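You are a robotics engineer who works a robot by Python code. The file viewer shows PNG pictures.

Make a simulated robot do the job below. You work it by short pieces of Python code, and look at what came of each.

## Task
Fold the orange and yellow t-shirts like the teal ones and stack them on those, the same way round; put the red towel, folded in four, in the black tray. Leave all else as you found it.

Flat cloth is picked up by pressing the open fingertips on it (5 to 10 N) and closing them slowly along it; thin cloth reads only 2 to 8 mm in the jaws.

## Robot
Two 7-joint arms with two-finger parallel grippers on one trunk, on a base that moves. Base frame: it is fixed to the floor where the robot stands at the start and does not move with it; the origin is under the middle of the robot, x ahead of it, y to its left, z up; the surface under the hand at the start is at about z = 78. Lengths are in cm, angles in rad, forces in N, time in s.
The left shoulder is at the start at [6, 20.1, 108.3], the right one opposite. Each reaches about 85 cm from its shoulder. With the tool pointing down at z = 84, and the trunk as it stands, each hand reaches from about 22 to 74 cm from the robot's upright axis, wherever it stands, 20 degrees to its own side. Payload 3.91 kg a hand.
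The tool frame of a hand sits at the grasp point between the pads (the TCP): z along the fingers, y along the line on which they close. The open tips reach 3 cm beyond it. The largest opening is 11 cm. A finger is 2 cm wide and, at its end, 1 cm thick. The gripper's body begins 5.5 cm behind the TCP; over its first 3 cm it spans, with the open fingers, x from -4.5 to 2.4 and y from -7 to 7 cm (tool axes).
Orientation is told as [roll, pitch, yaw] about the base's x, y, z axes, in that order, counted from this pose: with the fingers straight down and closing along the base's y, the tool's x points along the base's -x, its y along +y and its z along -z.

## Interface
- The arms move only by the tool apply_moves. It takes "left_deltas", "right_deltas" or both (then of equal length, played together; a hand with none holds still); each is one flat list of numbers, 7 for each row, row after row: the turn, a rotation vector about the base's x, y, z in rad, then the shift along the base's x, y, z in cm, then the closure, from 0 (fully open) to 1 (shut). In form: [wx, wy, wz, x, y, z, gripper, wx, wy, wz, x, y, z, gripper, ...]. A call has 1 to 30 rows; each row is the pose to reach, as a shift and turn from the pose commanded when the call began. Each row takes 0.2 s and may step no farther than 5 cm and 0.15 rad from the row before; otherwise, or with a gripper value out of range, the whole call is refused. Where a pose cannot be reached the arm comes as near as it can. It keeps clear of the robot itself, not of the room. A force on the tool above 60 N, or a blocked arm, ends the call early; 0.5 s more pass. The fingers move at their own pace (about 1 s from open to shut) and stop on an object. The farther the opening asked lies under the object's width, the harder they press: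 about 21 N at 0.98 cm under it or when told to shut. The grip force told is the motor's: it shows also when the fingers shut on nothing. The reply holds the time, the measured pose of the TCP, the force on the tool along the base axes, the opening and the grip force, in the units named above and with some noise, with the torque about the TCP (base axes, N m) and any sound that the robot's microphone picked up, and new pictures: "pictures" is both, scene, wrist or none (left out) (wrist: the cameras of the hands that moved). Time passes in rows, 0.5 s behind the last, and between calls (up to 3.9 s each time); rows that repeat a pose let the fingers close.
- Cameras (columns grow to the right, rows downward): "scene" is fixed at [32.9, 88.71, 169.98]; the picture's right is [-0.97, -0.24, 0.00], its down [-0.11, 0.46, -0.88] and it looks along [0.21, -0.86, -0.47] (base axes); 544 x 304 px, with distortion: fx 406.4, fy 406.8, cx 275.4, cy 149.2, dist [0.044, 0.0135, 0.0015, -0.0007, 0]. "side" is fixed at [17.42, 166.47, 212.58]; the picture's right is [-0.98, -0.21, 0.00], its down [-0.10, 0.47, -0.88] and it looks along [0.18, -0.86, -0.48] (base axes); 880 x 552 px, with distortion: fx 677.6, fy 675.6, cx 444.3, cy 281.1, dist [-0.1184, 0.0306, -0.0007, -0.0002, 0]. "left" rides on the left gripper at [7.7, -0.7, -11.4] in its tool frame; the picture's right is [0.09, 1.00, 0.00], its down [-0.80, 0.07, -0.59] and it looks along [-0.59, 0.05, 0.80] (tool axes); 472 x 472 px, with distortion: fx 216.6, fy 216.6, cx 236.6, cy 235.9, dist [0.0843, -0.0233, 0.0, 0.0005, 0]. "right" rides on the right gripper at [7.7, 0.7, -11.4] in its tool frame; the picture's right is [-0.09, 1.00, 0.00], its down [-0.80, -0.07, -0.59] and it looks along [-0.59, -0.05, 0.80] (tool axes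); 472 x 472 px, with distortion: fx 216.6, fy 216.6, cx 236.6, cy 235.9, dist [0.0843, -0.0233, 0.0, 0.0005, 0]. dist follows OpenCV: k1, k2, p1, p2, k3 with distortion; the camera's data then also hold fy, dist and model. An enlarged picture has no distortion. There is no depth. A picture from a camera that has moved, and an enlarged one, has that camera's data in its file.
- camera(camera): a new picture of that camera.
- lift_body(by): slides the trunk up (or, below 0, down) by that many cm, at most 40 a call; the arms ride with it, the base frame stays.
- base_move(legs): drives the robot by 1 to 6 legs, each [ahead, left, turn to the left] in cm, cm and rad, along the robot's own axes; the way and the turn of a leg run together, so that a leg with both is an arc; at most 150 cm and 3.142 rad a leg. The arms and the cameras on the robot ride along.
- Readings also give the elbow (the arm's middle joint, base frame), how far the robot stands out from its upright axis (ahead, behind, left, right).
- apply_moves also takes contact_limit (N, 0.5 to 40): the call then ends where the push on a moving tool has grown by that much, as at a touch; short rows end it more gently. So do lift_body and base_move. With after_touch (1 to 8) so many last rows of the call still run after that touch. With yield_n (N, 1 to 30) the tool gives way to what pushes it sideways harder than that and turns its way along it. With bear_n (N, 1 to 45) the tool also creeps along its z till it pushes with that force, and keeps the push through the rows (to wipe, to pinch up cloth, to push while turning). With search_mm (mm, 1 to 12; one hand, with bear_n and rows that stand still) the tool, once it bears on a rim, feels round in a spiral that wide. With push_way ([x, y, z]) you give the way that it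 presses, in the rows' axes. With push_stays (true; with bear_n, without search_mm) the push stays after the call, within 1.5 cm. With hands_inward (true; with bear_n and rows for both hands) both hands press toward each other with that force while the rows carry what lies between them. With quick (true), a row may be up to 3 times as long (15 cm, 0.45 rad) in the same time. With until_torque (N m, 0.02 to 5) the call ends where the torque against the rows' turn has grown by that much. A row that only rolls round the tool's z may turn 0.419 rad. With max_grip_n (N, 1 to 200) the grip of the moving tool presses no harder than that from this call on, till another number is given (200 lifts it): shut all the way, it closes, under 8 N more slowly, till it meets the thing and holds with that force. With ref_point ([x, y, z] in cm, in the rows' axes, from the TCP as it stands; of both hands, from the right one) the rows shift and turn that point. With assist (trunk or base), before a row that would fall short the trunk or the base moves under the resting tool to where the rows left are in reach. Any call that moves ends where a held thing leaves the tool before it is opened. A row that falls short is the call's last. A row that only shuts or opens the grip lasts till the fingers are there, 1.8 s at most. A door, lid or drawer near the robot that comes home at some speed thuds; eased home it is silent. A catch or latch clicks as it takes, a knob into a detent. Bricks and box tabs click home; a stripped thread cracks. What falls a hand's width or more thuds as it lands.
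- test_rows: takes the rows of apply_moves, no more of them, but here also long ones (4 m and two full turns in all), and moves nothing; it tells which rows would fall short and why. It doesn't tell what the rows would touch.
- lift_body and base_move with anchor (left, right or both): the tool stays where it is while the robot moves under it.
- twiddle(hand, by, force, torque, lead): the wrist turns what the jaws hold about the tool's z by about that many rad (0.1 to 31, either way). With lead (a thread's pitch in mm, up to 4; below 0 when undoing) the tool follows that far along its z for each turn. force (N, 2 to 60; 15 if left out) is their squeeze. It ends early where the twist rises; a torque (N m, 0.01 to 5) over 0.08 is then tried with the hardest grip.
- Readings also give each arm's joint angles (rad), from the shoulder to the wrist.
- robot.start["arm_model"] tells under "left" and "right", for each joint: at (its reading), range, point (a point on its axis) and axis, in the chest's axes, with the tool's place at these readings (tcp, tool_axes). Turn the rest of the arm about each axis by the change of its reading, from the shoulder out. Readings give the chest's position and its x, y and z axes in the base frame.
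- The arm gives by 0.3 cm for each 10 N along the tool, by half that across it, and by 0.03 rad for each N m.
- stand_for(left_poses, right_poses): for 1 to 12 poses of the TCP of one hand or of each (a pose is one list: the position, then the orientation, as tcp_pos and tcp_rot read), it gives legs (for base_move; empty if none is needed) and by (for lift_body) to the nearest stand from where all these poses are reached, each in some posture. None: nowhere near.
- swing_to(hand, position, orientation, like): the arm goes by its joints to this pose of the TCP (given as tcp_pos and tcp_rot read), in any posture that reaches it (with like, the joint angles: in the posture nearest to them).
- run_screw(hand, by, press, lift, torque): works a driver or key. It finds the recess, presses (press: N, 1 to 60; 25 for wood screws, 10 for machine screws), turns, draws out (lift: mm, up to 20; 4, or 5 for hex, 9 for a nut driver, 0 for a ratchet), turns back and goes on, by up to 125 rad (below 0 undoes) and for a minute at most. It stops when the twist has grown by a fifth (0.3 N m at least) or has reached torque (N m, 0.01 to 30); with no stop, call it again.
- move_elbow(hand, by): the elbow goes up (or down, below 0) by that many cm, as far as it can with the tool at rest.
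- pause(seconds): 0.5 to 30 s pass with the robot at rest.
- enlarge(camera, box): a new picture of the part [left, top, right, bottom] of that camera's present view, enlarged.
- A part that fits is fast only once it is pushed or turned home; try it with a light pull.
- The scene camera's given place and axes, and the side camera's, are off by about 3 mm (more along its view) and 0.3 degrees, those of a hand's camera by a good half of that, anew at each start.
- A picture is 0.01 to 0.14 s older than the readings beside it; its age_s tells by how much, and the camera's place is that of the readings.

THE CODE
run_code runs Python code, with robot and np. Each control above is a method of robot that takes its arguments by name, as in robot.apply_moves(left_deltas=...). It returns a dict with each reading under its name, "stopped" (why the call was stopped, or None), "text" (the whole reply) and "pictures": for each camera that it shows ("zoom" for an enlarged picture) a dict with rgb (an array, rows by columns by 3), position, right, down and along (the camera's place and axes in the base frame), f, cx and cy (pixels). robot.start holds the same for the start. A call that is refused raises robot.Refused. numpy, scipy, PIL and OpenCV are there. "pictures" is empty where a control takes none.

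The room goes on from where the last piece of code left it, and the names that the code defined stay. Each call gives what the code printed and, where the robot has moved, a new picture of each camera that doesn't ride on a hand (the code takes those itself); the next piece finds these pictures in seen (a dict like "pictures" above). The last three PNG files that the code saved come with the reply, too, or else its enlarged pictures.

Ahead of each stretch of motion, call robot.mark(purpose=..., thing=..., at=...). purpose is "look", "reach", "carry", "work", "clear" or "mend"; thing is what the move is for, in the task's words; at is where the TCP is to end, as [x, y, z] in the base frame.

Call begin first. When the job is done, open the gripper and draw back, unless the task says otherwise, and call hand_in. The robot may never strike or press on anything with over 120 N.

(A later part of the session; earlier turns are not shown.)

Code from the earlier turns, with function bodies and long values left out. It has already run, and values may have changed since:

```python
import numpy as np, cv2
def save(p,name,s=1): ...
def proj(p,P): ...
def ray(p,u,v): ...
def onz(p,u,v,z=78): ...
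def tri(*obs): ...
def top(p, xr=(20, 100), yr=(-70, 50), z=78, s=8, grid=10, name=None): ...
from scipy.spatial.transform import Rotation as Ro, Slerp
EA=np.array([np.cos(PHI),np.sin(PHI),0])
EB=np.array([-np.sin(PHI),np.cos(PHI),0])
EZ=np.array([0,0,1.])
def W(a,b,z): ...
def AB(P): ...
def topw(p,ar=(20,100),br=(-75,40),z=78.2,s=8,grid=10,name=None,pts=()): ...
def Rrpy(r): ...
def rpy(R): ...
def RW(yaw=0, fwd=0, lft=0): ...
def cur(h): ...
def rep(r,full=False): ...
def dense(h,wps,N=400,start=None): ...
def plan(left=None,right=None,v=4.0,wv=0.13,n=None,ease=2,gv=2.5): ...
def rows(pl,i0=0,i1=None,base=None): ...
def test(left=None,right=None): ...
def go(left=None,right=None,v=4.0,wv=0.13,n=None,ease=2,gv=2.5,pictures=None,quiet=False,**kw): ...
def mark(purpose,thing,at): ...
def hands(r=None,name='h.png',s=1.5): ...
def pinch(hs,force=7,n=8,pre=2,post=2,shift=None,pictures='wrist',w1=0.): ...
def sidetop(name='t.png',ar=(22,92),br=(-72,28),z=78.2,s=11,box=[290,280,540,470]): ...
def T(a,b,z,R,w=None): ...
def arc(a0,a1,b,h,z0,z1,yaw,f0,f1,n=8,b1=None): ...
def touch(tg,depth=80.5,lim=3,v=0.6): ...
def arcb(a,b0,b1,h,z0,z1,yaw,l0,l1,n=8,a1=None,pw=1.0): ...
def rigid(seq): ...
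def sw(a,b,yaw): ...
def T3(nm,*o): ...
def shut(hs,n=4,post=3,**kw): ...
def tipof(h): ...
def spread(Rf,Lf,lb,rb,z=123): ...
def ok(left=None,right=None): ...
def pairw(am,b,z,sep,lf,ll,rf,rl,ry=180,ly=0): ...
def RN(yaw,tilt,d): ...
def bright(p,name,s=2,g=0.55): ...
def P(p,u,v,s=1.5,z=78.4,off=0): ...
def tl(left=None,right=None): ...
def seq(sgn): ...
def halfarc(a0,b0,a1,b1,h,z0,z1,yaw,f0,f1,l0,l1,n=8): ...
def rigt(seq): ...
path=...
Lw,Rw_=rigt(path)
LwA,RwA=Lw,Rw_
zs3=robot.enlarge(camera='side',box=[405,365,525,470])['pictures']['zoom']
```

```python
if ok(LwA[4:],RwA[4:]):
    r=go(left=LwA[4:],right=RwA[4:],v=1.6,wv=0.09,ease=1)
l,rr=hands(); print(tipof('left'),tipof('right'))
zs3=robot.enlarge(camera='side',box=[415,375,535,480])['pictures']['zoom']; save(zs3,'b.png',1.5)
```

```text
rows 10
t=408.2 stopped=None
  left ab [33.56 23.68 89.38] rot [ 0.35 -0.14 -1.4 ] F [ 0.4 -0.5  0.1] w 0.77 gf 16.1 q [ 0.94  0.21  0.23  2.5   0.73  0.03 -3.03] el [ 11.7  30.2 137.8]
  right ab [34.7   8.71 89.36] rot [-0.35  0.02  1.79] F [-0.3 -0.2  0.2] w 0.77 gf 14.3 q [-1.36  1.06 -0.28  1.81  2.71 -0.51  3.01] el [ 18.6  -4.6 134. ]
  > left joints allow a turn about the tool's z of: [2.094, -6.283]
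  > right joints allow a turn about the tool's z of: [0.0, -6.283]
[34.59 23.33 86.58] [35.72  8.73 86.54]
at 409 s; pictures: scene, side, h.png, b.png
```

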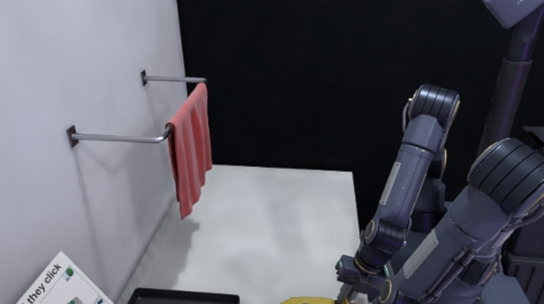

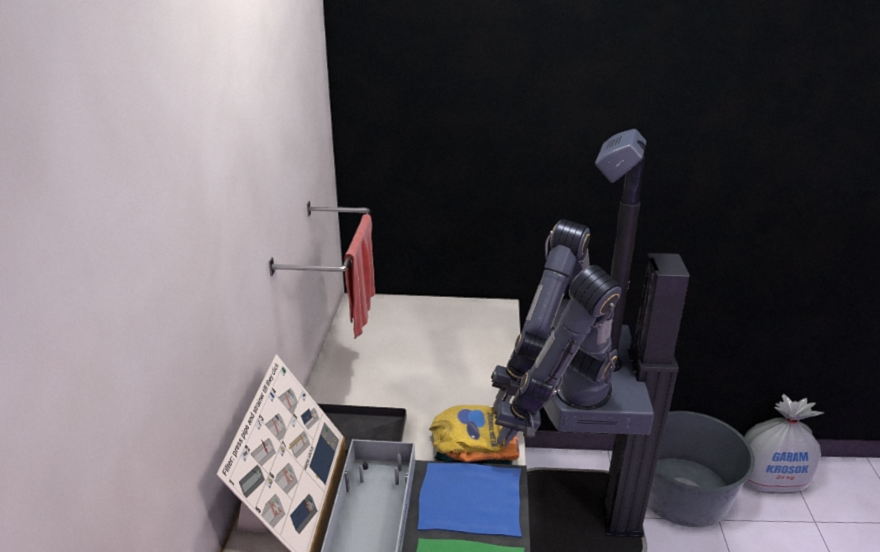

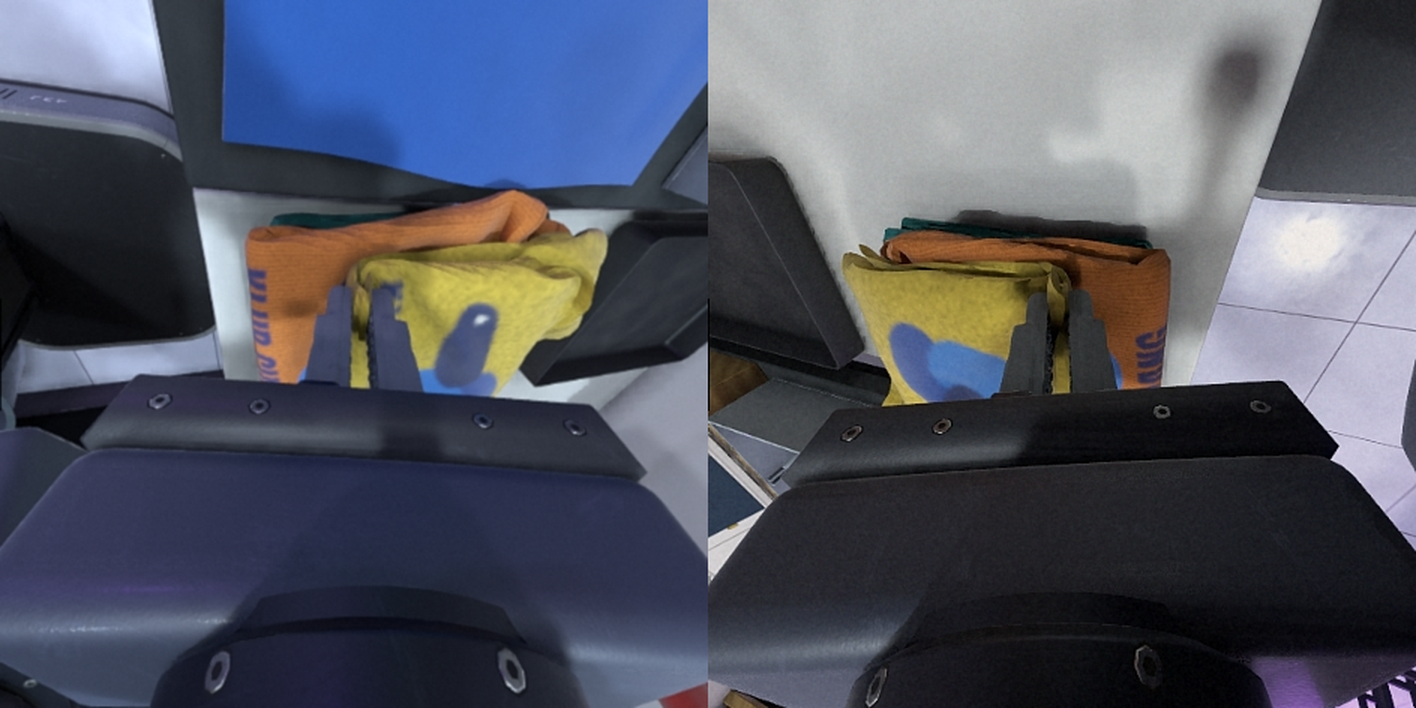

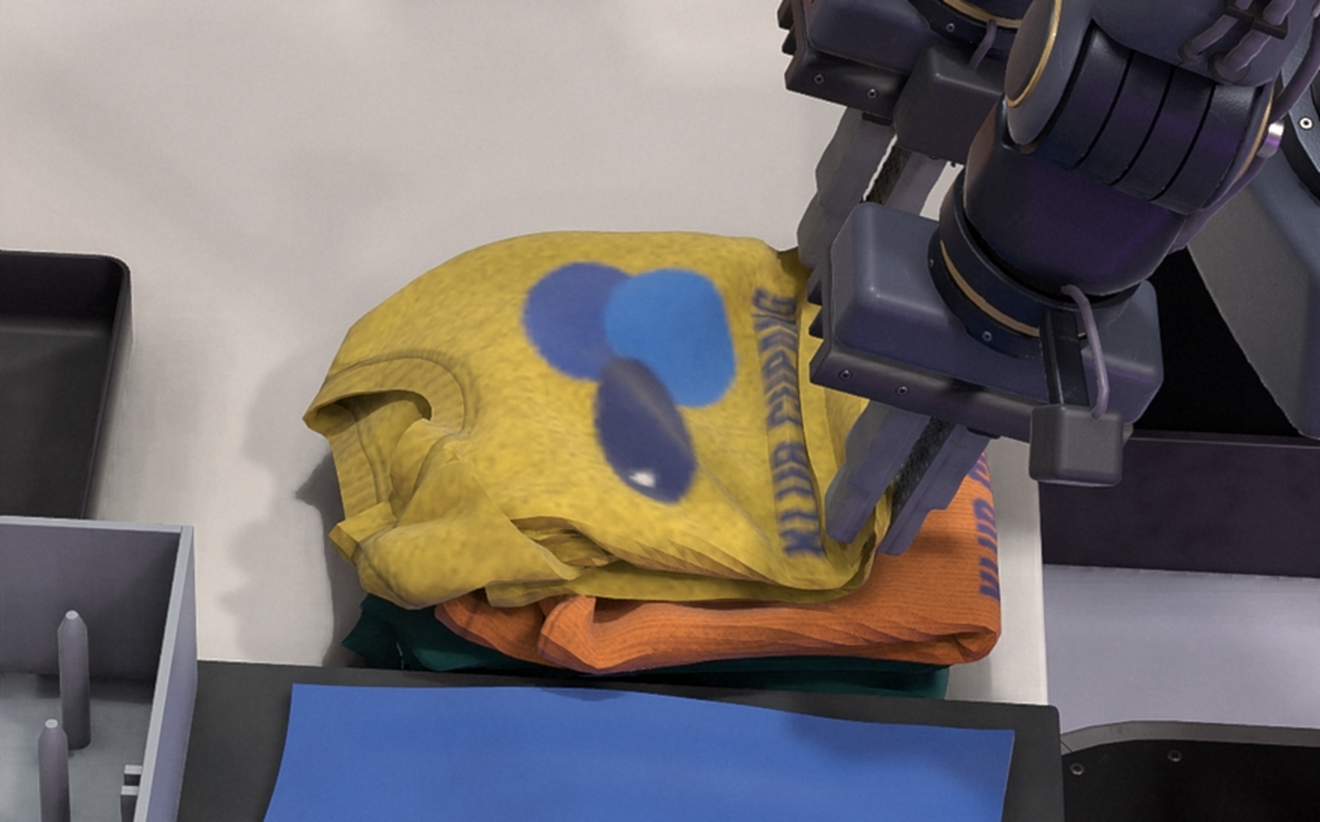

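```python
topw(zs3,ar=(25,60),br=(0,32),z=86,s=26,grid=5,name='t.png')
zl=robot.enlarge(camera='left',box=[150,90,420,290])['pictures']['zoom']; zr=robot.enlarge(camera='right',box=[70,110,330,290])['pictures']['zoom']
save(np.hstack([zl['rgb'],zr['rgb']]),'a.png',1.7)
T3('neck R',(zs3,303/1.5,418/1.5),(rr,(843-708)/1.5,262/1.5))
T3('neck L',(zs3,331/1.5,533/1.5),(l,606/1.5,236/1.5))
```

```text
neck R [56.23 11.84 80.75] [0.77 0.77]
neck L [53.21 24.95 84.76] [1.18 1.18]
at 410 s; pictures: t.png, a.png
```

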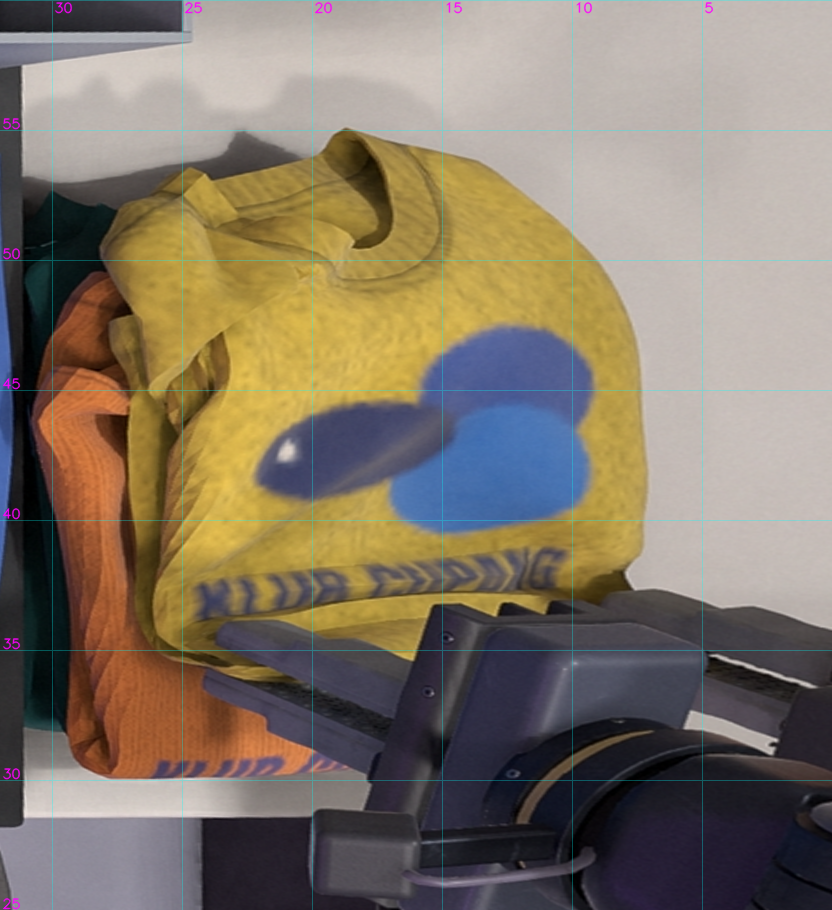

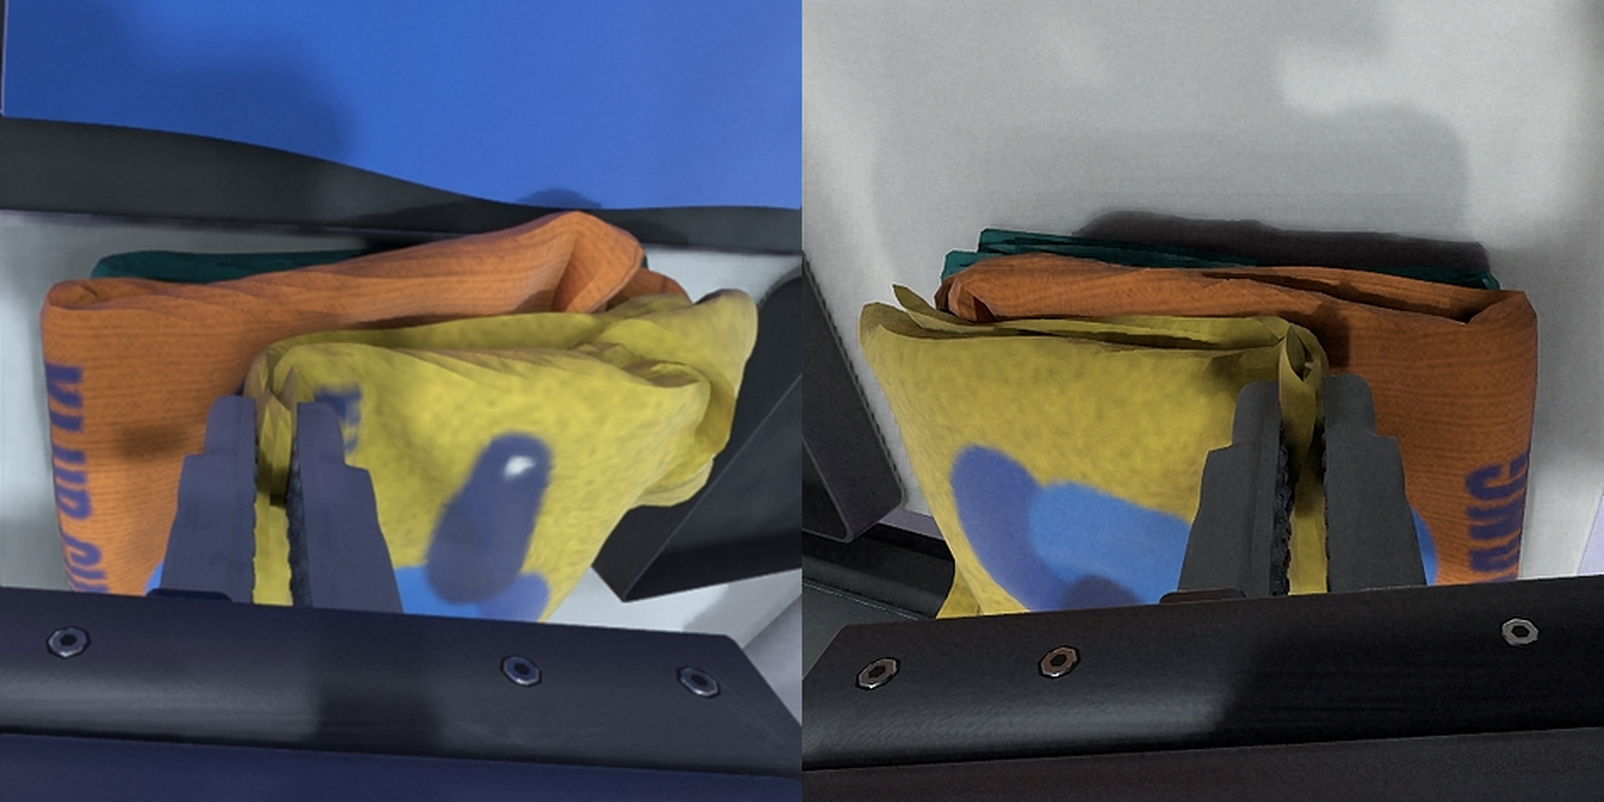

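```python
Lw,Rw_=rigt([(34.3,16.0,86.4,0.5,-3),(33.7,16.0,85.9,1,-6)])
mark('carry','folded yellow t-shirt',Rw_[-1][0])
if ok(Lw,Rw_):
    r=go(left=Lw,right=Rw_,v=0.7,wv=0.05,ease=1)
l,rr=hands(); print(tipof('left'),tipof('right'))
zs3=robot.enlarge(camera='side',box=[415,375,535,480])['pictures']['zoom']; save(zs3,'b.png',1.5)
```

```text
rows 4
t=411.1 stopped=None
  left ab [32.28 23.7  88.85] rot [ 0.24 -0.14 -1.37] F [ 0.5 -0.6  0.5] w 0.77 gf 15.4 q [ 0.47  0.21 -0.25  2.48  0.39  0.12 -2.62] el [ 14.2  28.3 138.5]
  right ab [33.71  8.79 88.93] rot [-0.24  0.03  1.81] F [0.9 0.3 0.1] w 0.77 gf 14.0 q [-1.26  1.05 -0.18  1.78  2.75 -0.57  2.93] el [ 21.4  -5.2 133.9]
  > left joints allow a turn about the tool's z of: [2.094, -6.283]
  > right joints allow a turn about the tool's z of: [0.175, -6.283]
[33.02 23.35 85.96] [34.44  8.79 86.02]
at 412 s; pictures: scene, side, h.png, b.png
```

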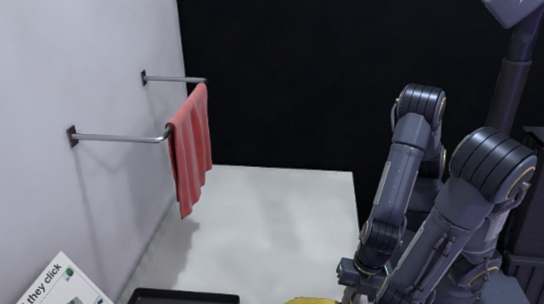

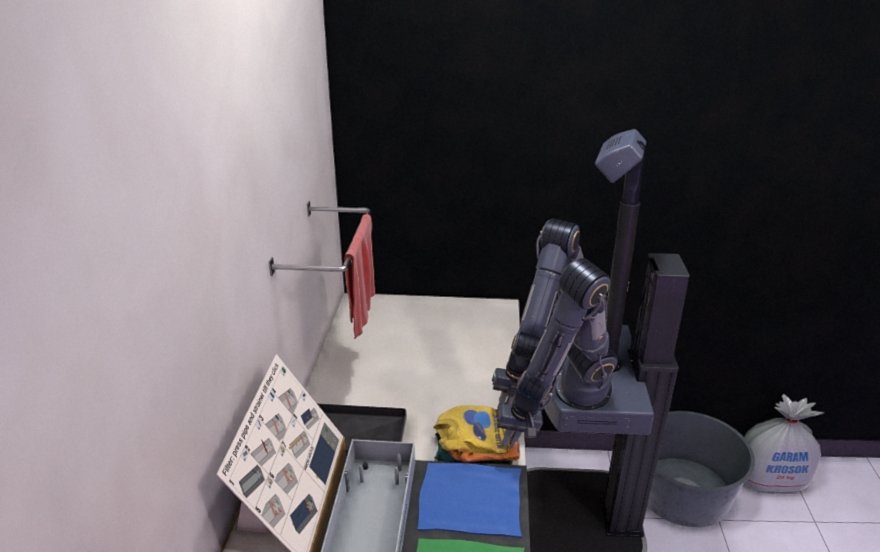

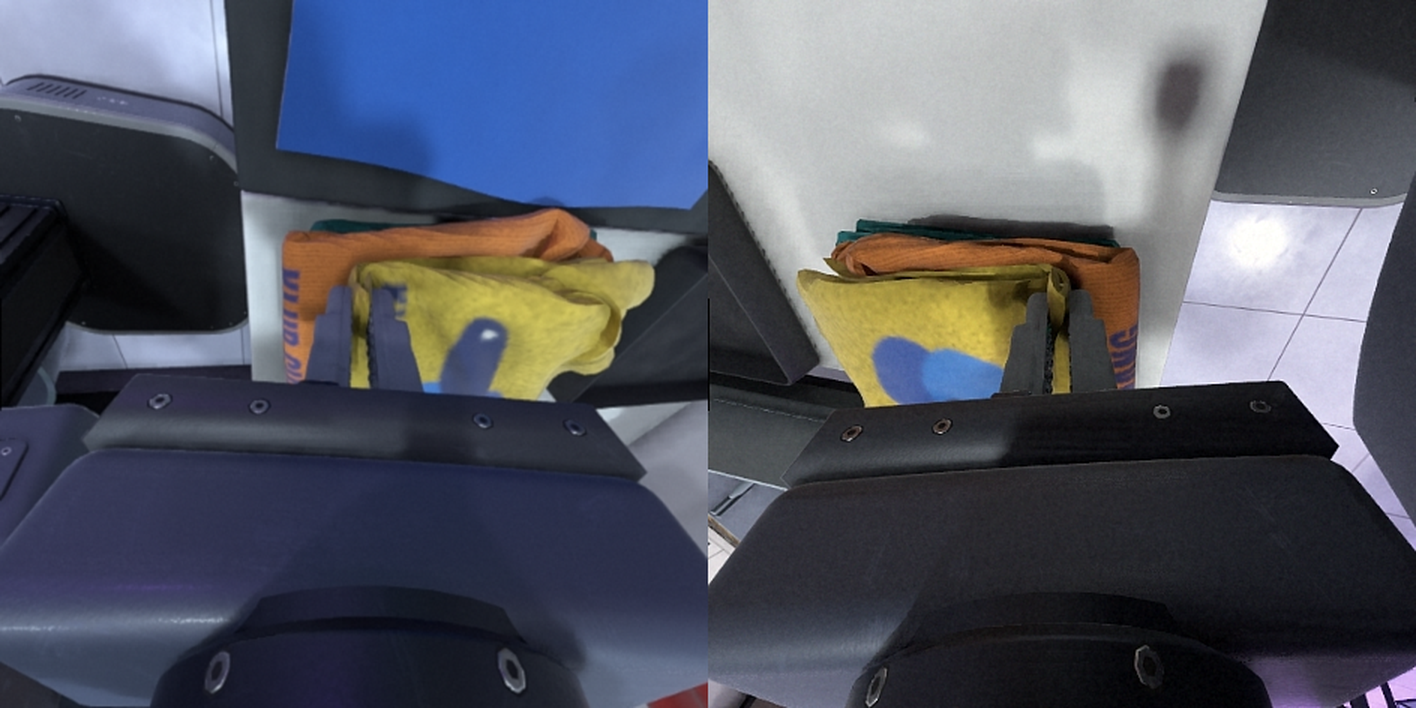

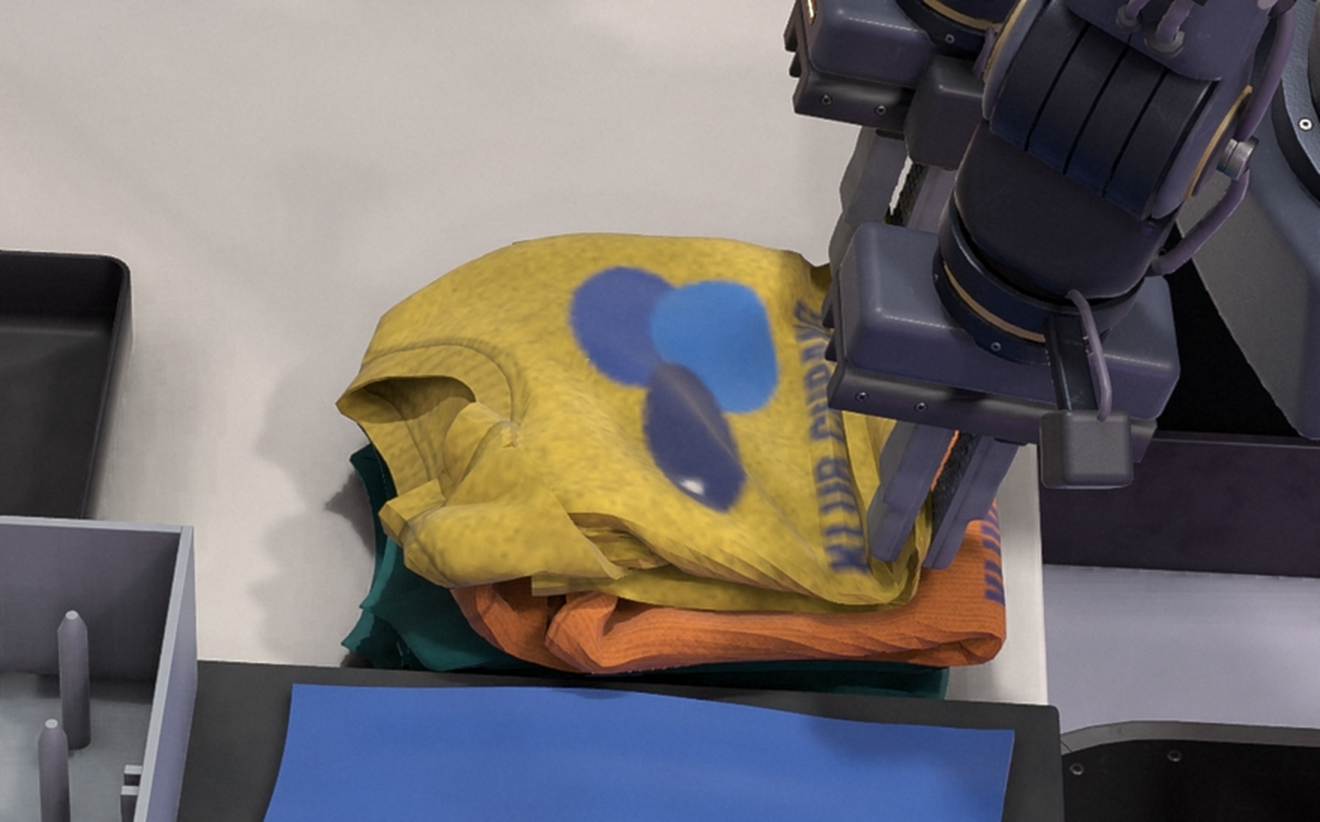

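```python
Lw,Rw_=rigt([(33.7,16.0,86.1,0,-2),(32.2,15.9,86.6,0,-7),(30.8,15.8,87.6,0,-12),(31.5,15.8,92,0,-12),(36,15,99,3,-10)])
ws=[2.4,2.6,2.6,3.2,4.0]
Lw=[(p,R,w) for (p,R,_),w in zip(Lw,ws)]; Rw_=[(p,R,w) for (p,R,_),w in zip(Rw_,ws)]
mark('clear','folded yellow t-shirt',Rw_[-1][0])
if ok(Lw,Rw_):
    r=go(left=Lw,right=Rw_,v=2.0,wv=0.07,gv=0.8,ease=2)
l,rr=hands(); print(tipof('left'),tipof('right'))
zs3=robot.enlarge(camera='side',box=[415,375,535,480])['pictures']['zoom']; save(zs3,'b.png',1.5)
```

```text
rows 14
t=416.1 stopped=None
  left ab [ 34.65  22.62 102.05] rot [ 0.07 -0.13 -1.29] F [-0.2 -0.2  0.2] w 3.87 gf 0.1 q [-0.43 -0.16 -0.7   2.23 -0.38  0.93 -1.49] el [  3.   26.  139.1]
  right ab [ 36.87   7.78 101.85] rot [-0.07  0.01  1.86] F [ 0.6 -0.2 -0.1] w 3.86 gf 0.1 q [-0.95  0.8   0.1   1.6   2.79 -1.04  2.65] el [ 27.8 -14.4 137.4]
  > left joints allow a turn about the tool's z of: [2.443, -4.538]
  > right joints allow a turn about the tool's z of: [0.349, -6.109]
[34.9  22.26 99.08] [37.07  7.79 98.86]
at 416 s; pictures: scene, side, h.png, b.png
```

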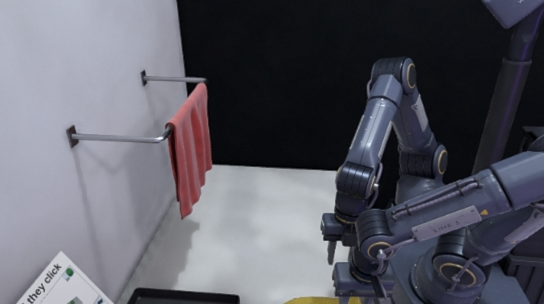

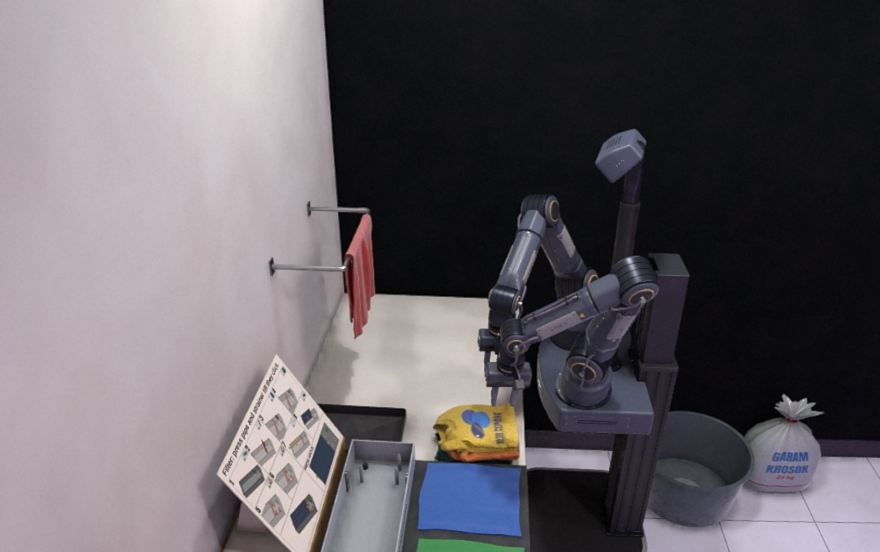

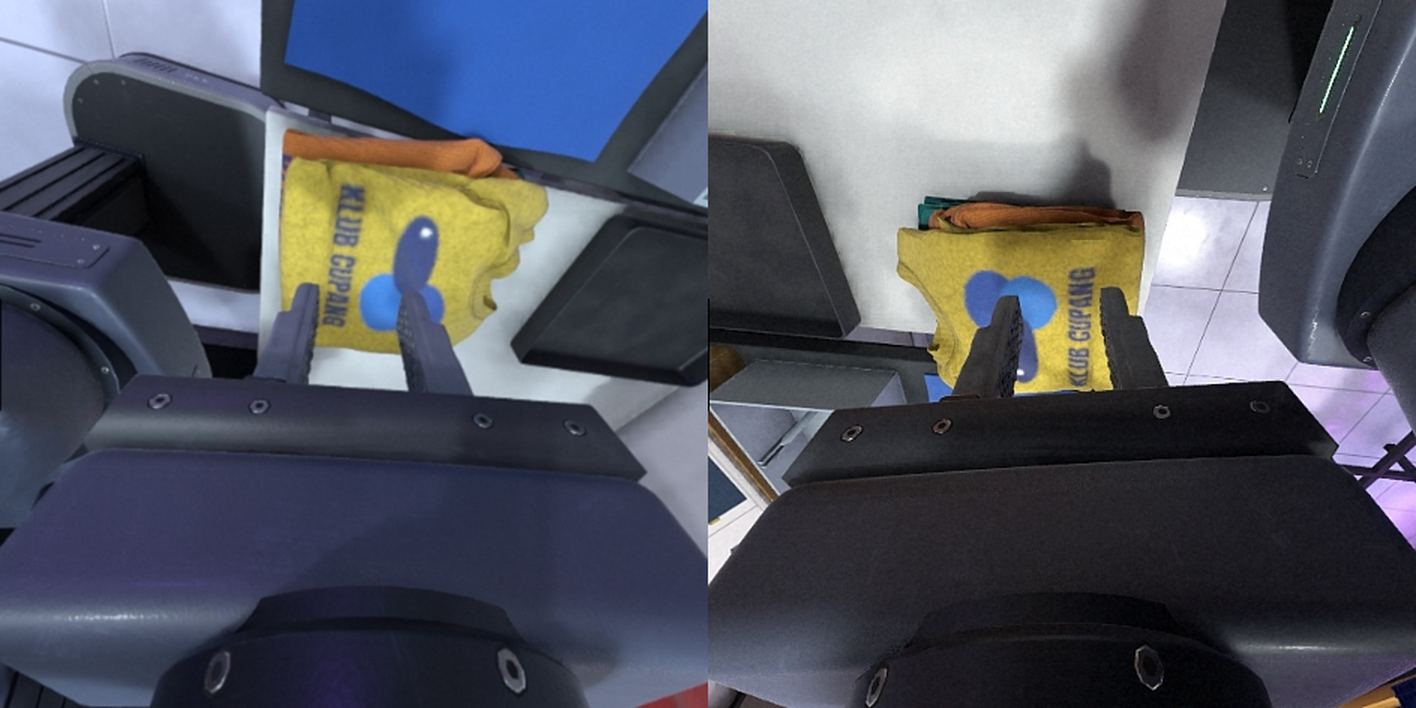

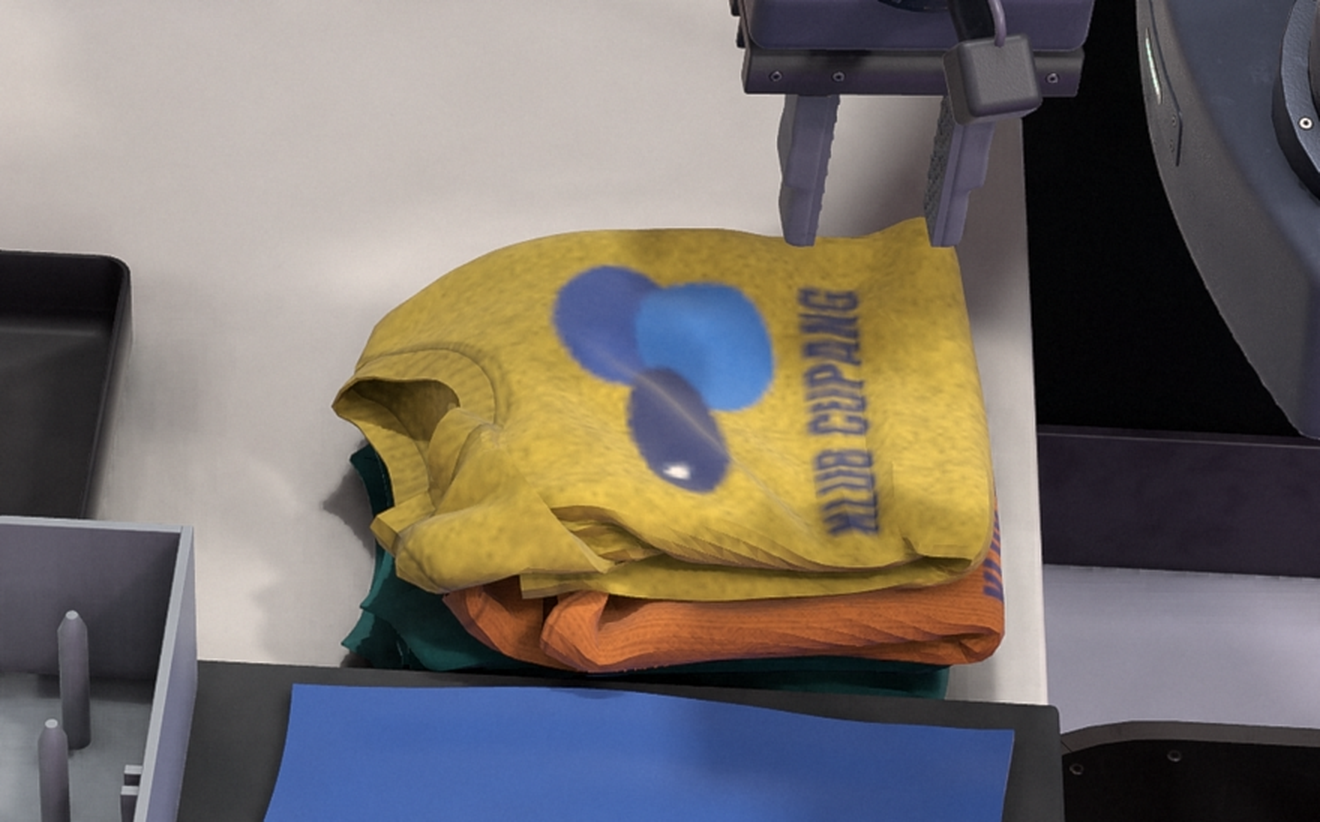

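```python
zl=robot.enlarge(camera='left',box=[175,70,385,250])['pictures']['zoom']; zr=robot.enlarge(camera='right',box=[110,110,310,280])['pictures']['zoom']
save(zl,'a.png',2); save(zr,'b.png',2)
i1=topw(zl,ar=(25,60),br=(0,32),z=86.5,s=18,grid=5); i2=topw(zr,ar=(25,60),br=(0,32),z=86.5,s=18,grid=5)
save(np.hstack([i1,i2]),'t.png')
```

```text
at 416 s; pictures: a.png, b.png, t.png
```

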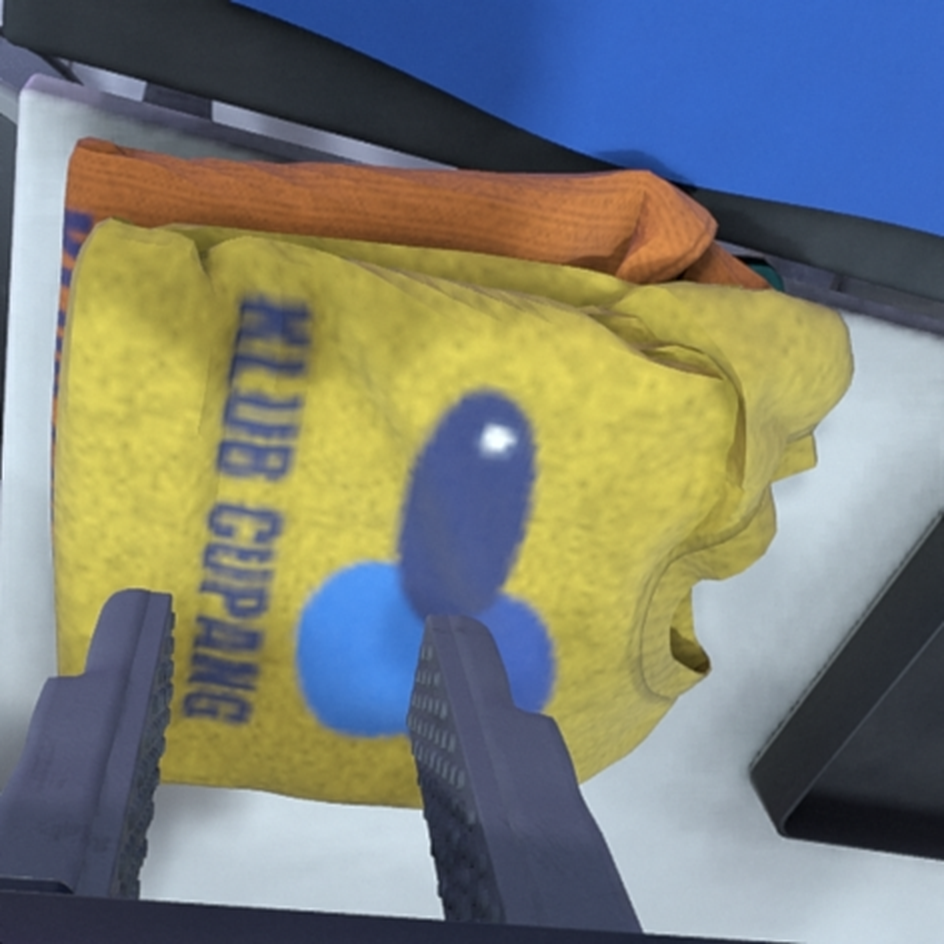

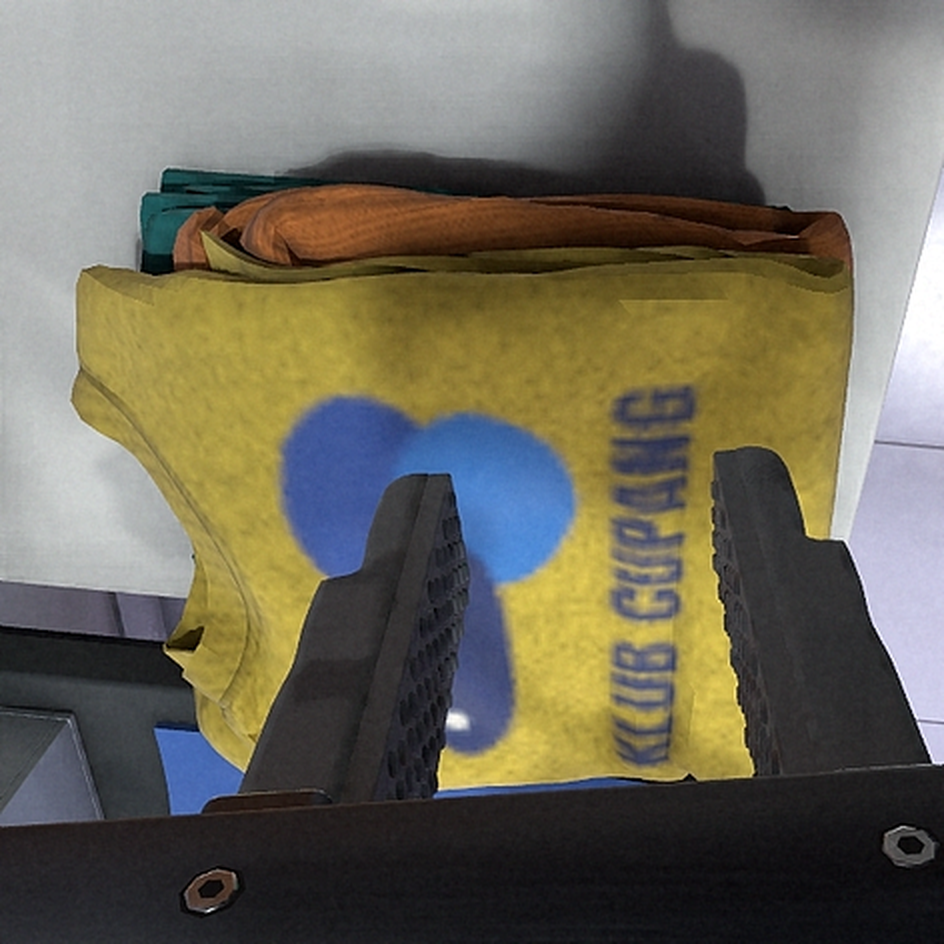

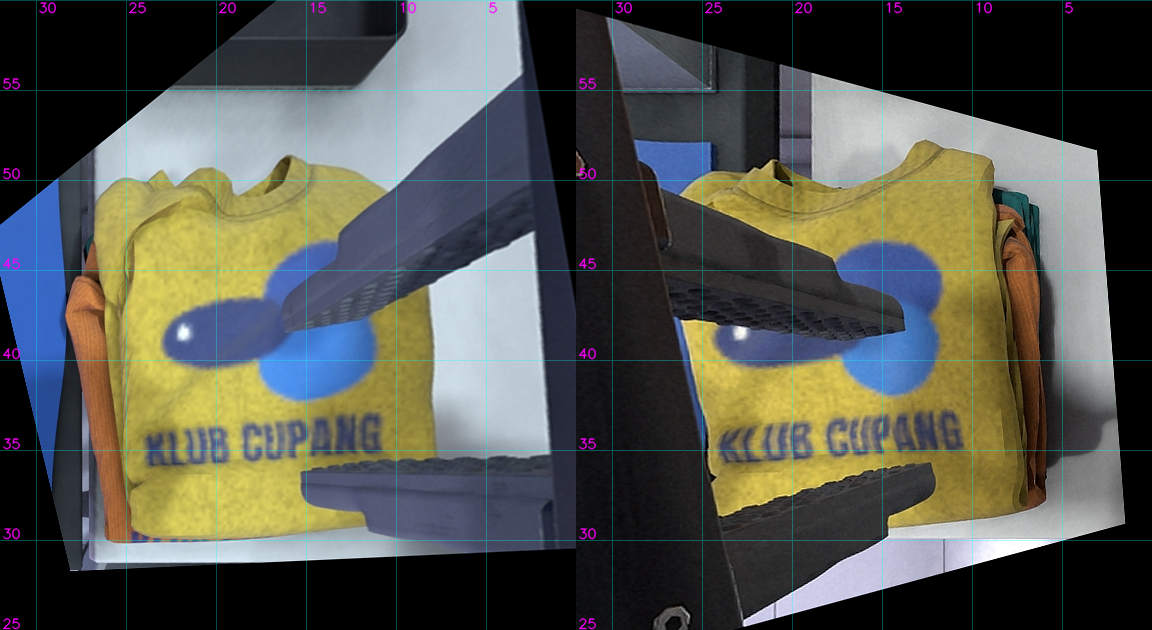

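```python
zs4=robot.enlarge(camera='side',box=[430,430,490,470])['pictures']['zoom']; save(zs4,'b.png',1.5)
zl2=robot.enlarge(camera='left',box=[285,80,365,140])['pictures']['zoom']; save(zl2,'a.png',2)
zr2=robot.enlarge(camera='right',box=[125,120,205,170])['pictures']['zoom']; save(zr2,'c.png',2)
T3('white dot',(zl,497/2,438/2),(zr,457/2,720/2),(zs3,677/1.5,471/1.5))
T3('G',(zl,218/2,712/2),(zr,655/2,400/2),(zs3,830/1.5,295/1.5))
T3('neck R',(zl,710/2,665/2),(zs3,333/1.5,406/1.5))
T3('orange nose L',(zl,78/2,142/2),(zs3,995/1.5,650/1.5))
T3('orange bulge',(zl,648/2,172/2),(zs3,597/1.5,668/1.5))
```

```text
white dot [41.33 22.12 87.38] [0.11 0.02 0.1 ]
G [36.07 11.05 86.44] [0.08 0.02 0.07]
neck R [54.44 13.78 82.35] [0.02 0.02]
orange nose L [29.91 25.28 82.85] [0.12 0.12]
orange bulge [43.85 27.99 83.51] [0.06 0.06]
at 416 s; pictures: b.png, a.png, c.png
```

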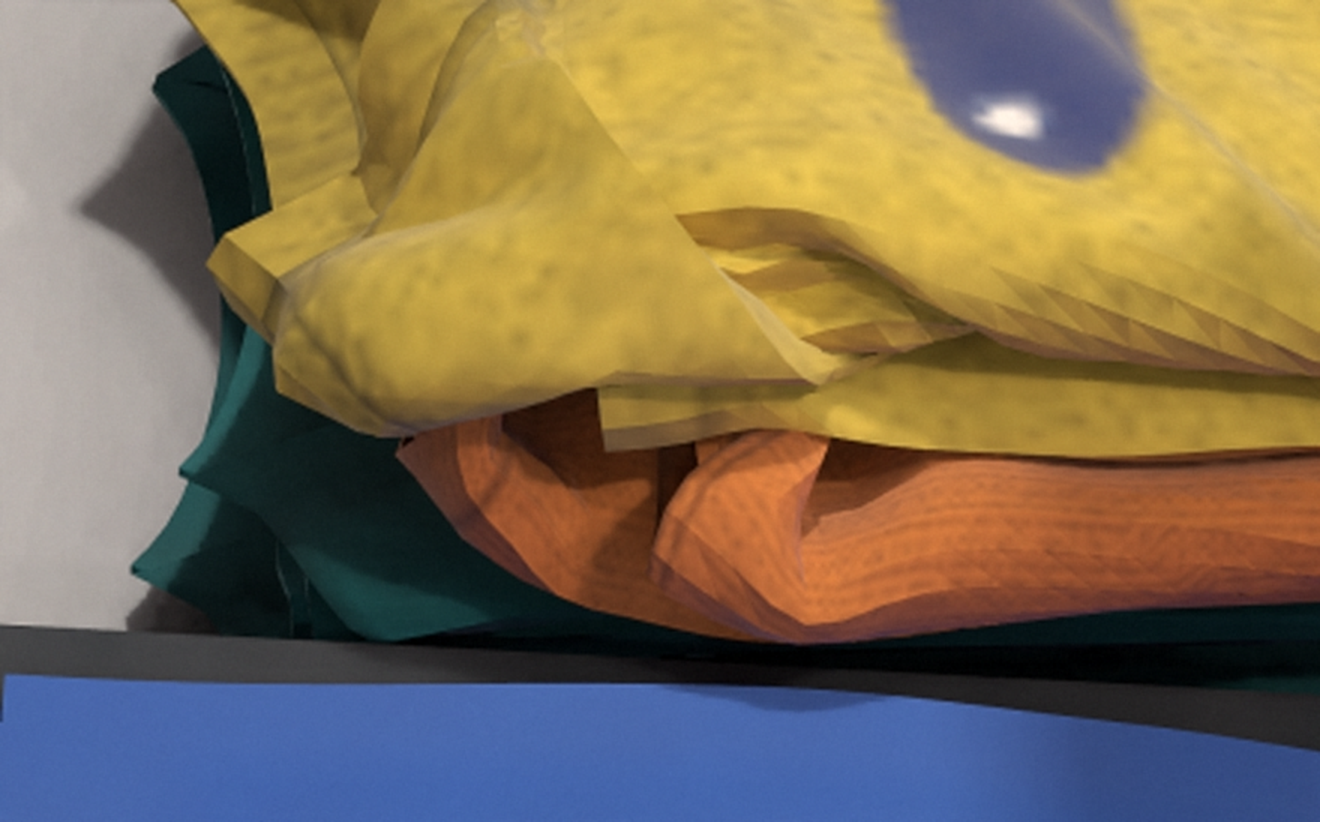

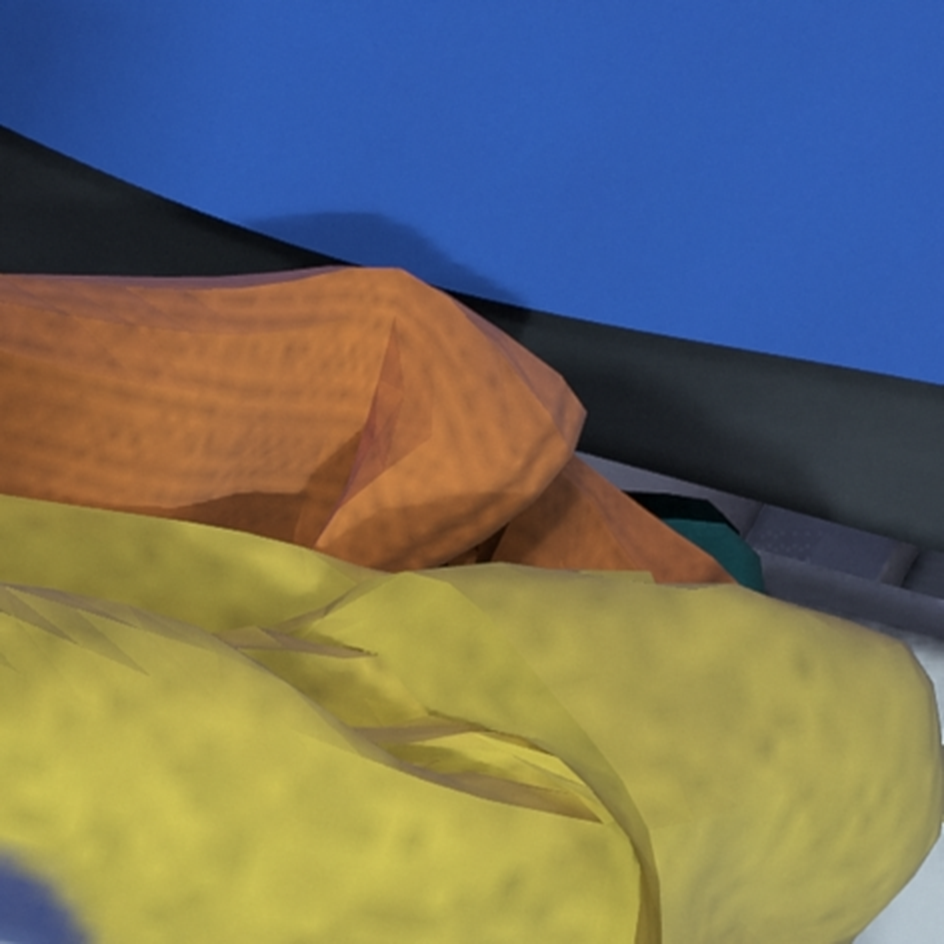

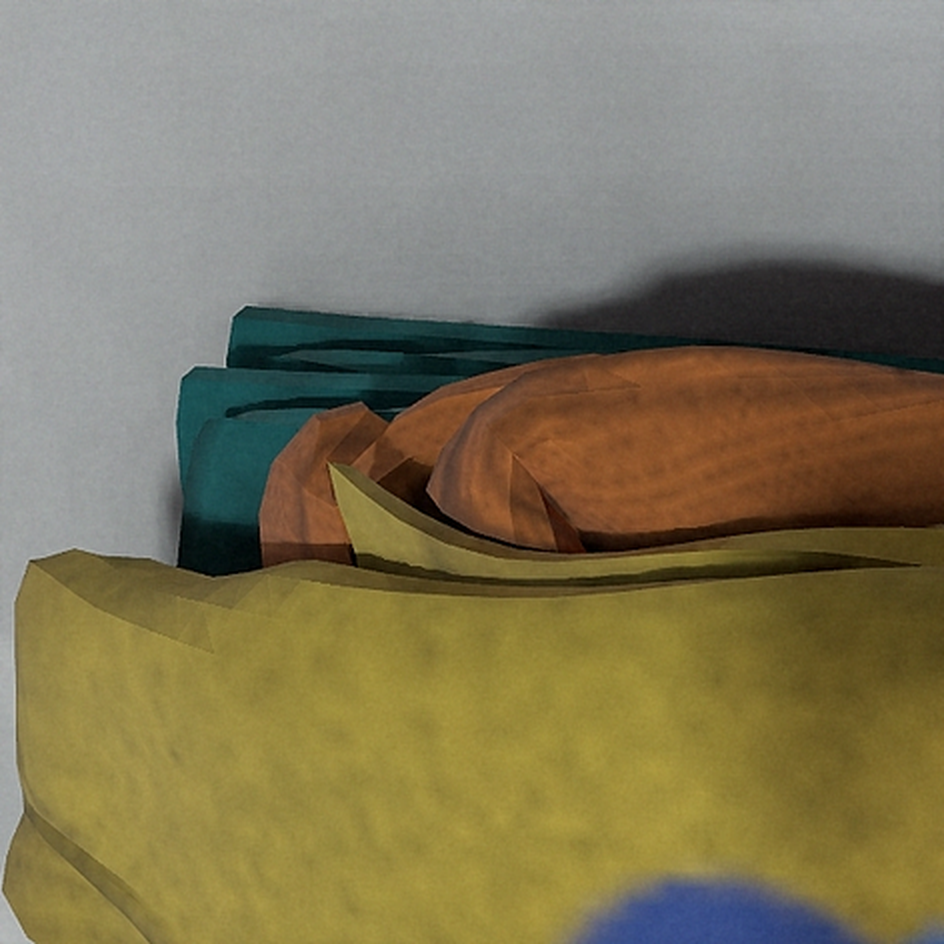

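```python
RLs=RW(-85,3,-5); RRs=RW(-265,3,1)
Lw=[T(32.6,22.6,90,RLs,5.0),T(32.25,22.7,84.6,RLs,5.0)]; Rw_=[T(33.9,8.8,90,RRs,5.0),T(33.4,9.0,84.6,RRs,5.0)]
mark('mend','yellow t-shirt',Rw_[-1][0])
if ok(Lw,Rw_):
    r=go(left=Lw,right=Rw_,v=2.4,ease=2)
l,rr=hands(); print(tipof('left'),tipof('right'))
zl=robot.enlarge(camera='left',box=[170,130,310,270])['pictures']['zoom']; zr=robot.enlarge(camera='right',box=[165,130,305,270])['pictures']['zoom']
save(np.hstack([zl['rgb'],zr['rgb']]),'a.png',1.5)
zs3=robot.enlarge(camera='side',box=[465,410,535,470])['pictures']['zoom']; save(zs3,'b.png',1.3)
```

```text
rows 9
t=418.2 stopped=None
  left ab [32.1  22.9  87.54] rot [ 0.04 -0.09 -1.35] F [-0.2  0.   1.4] w 4.86 gf 0.0 q [ 0.03  0.36 -0.6   2.41  0.04  0.24 -2.1 ] el [ 20.   25.9 138.2]
  right ab [33.19  8.86 87.65] rot [-0.05 -0.01  1.79] F [0.7 0.1 0.8] w 4.93 gf 0.1 q [-1.01  1.07  0.03  1.73  2.73 -0.65  2.87] el [ 28.4  -6.8 132.5]
  > left joints allow a turn about the tool's z of: [1.92, -4.887]
  > right joints allow a turn about the tool's z of: [0.175, -6.283]
[32.26 22.63 84.56] [33.35  8.9  84.65]
at 418 s; pictures: scene, side, h.png, a.png, b.png
```

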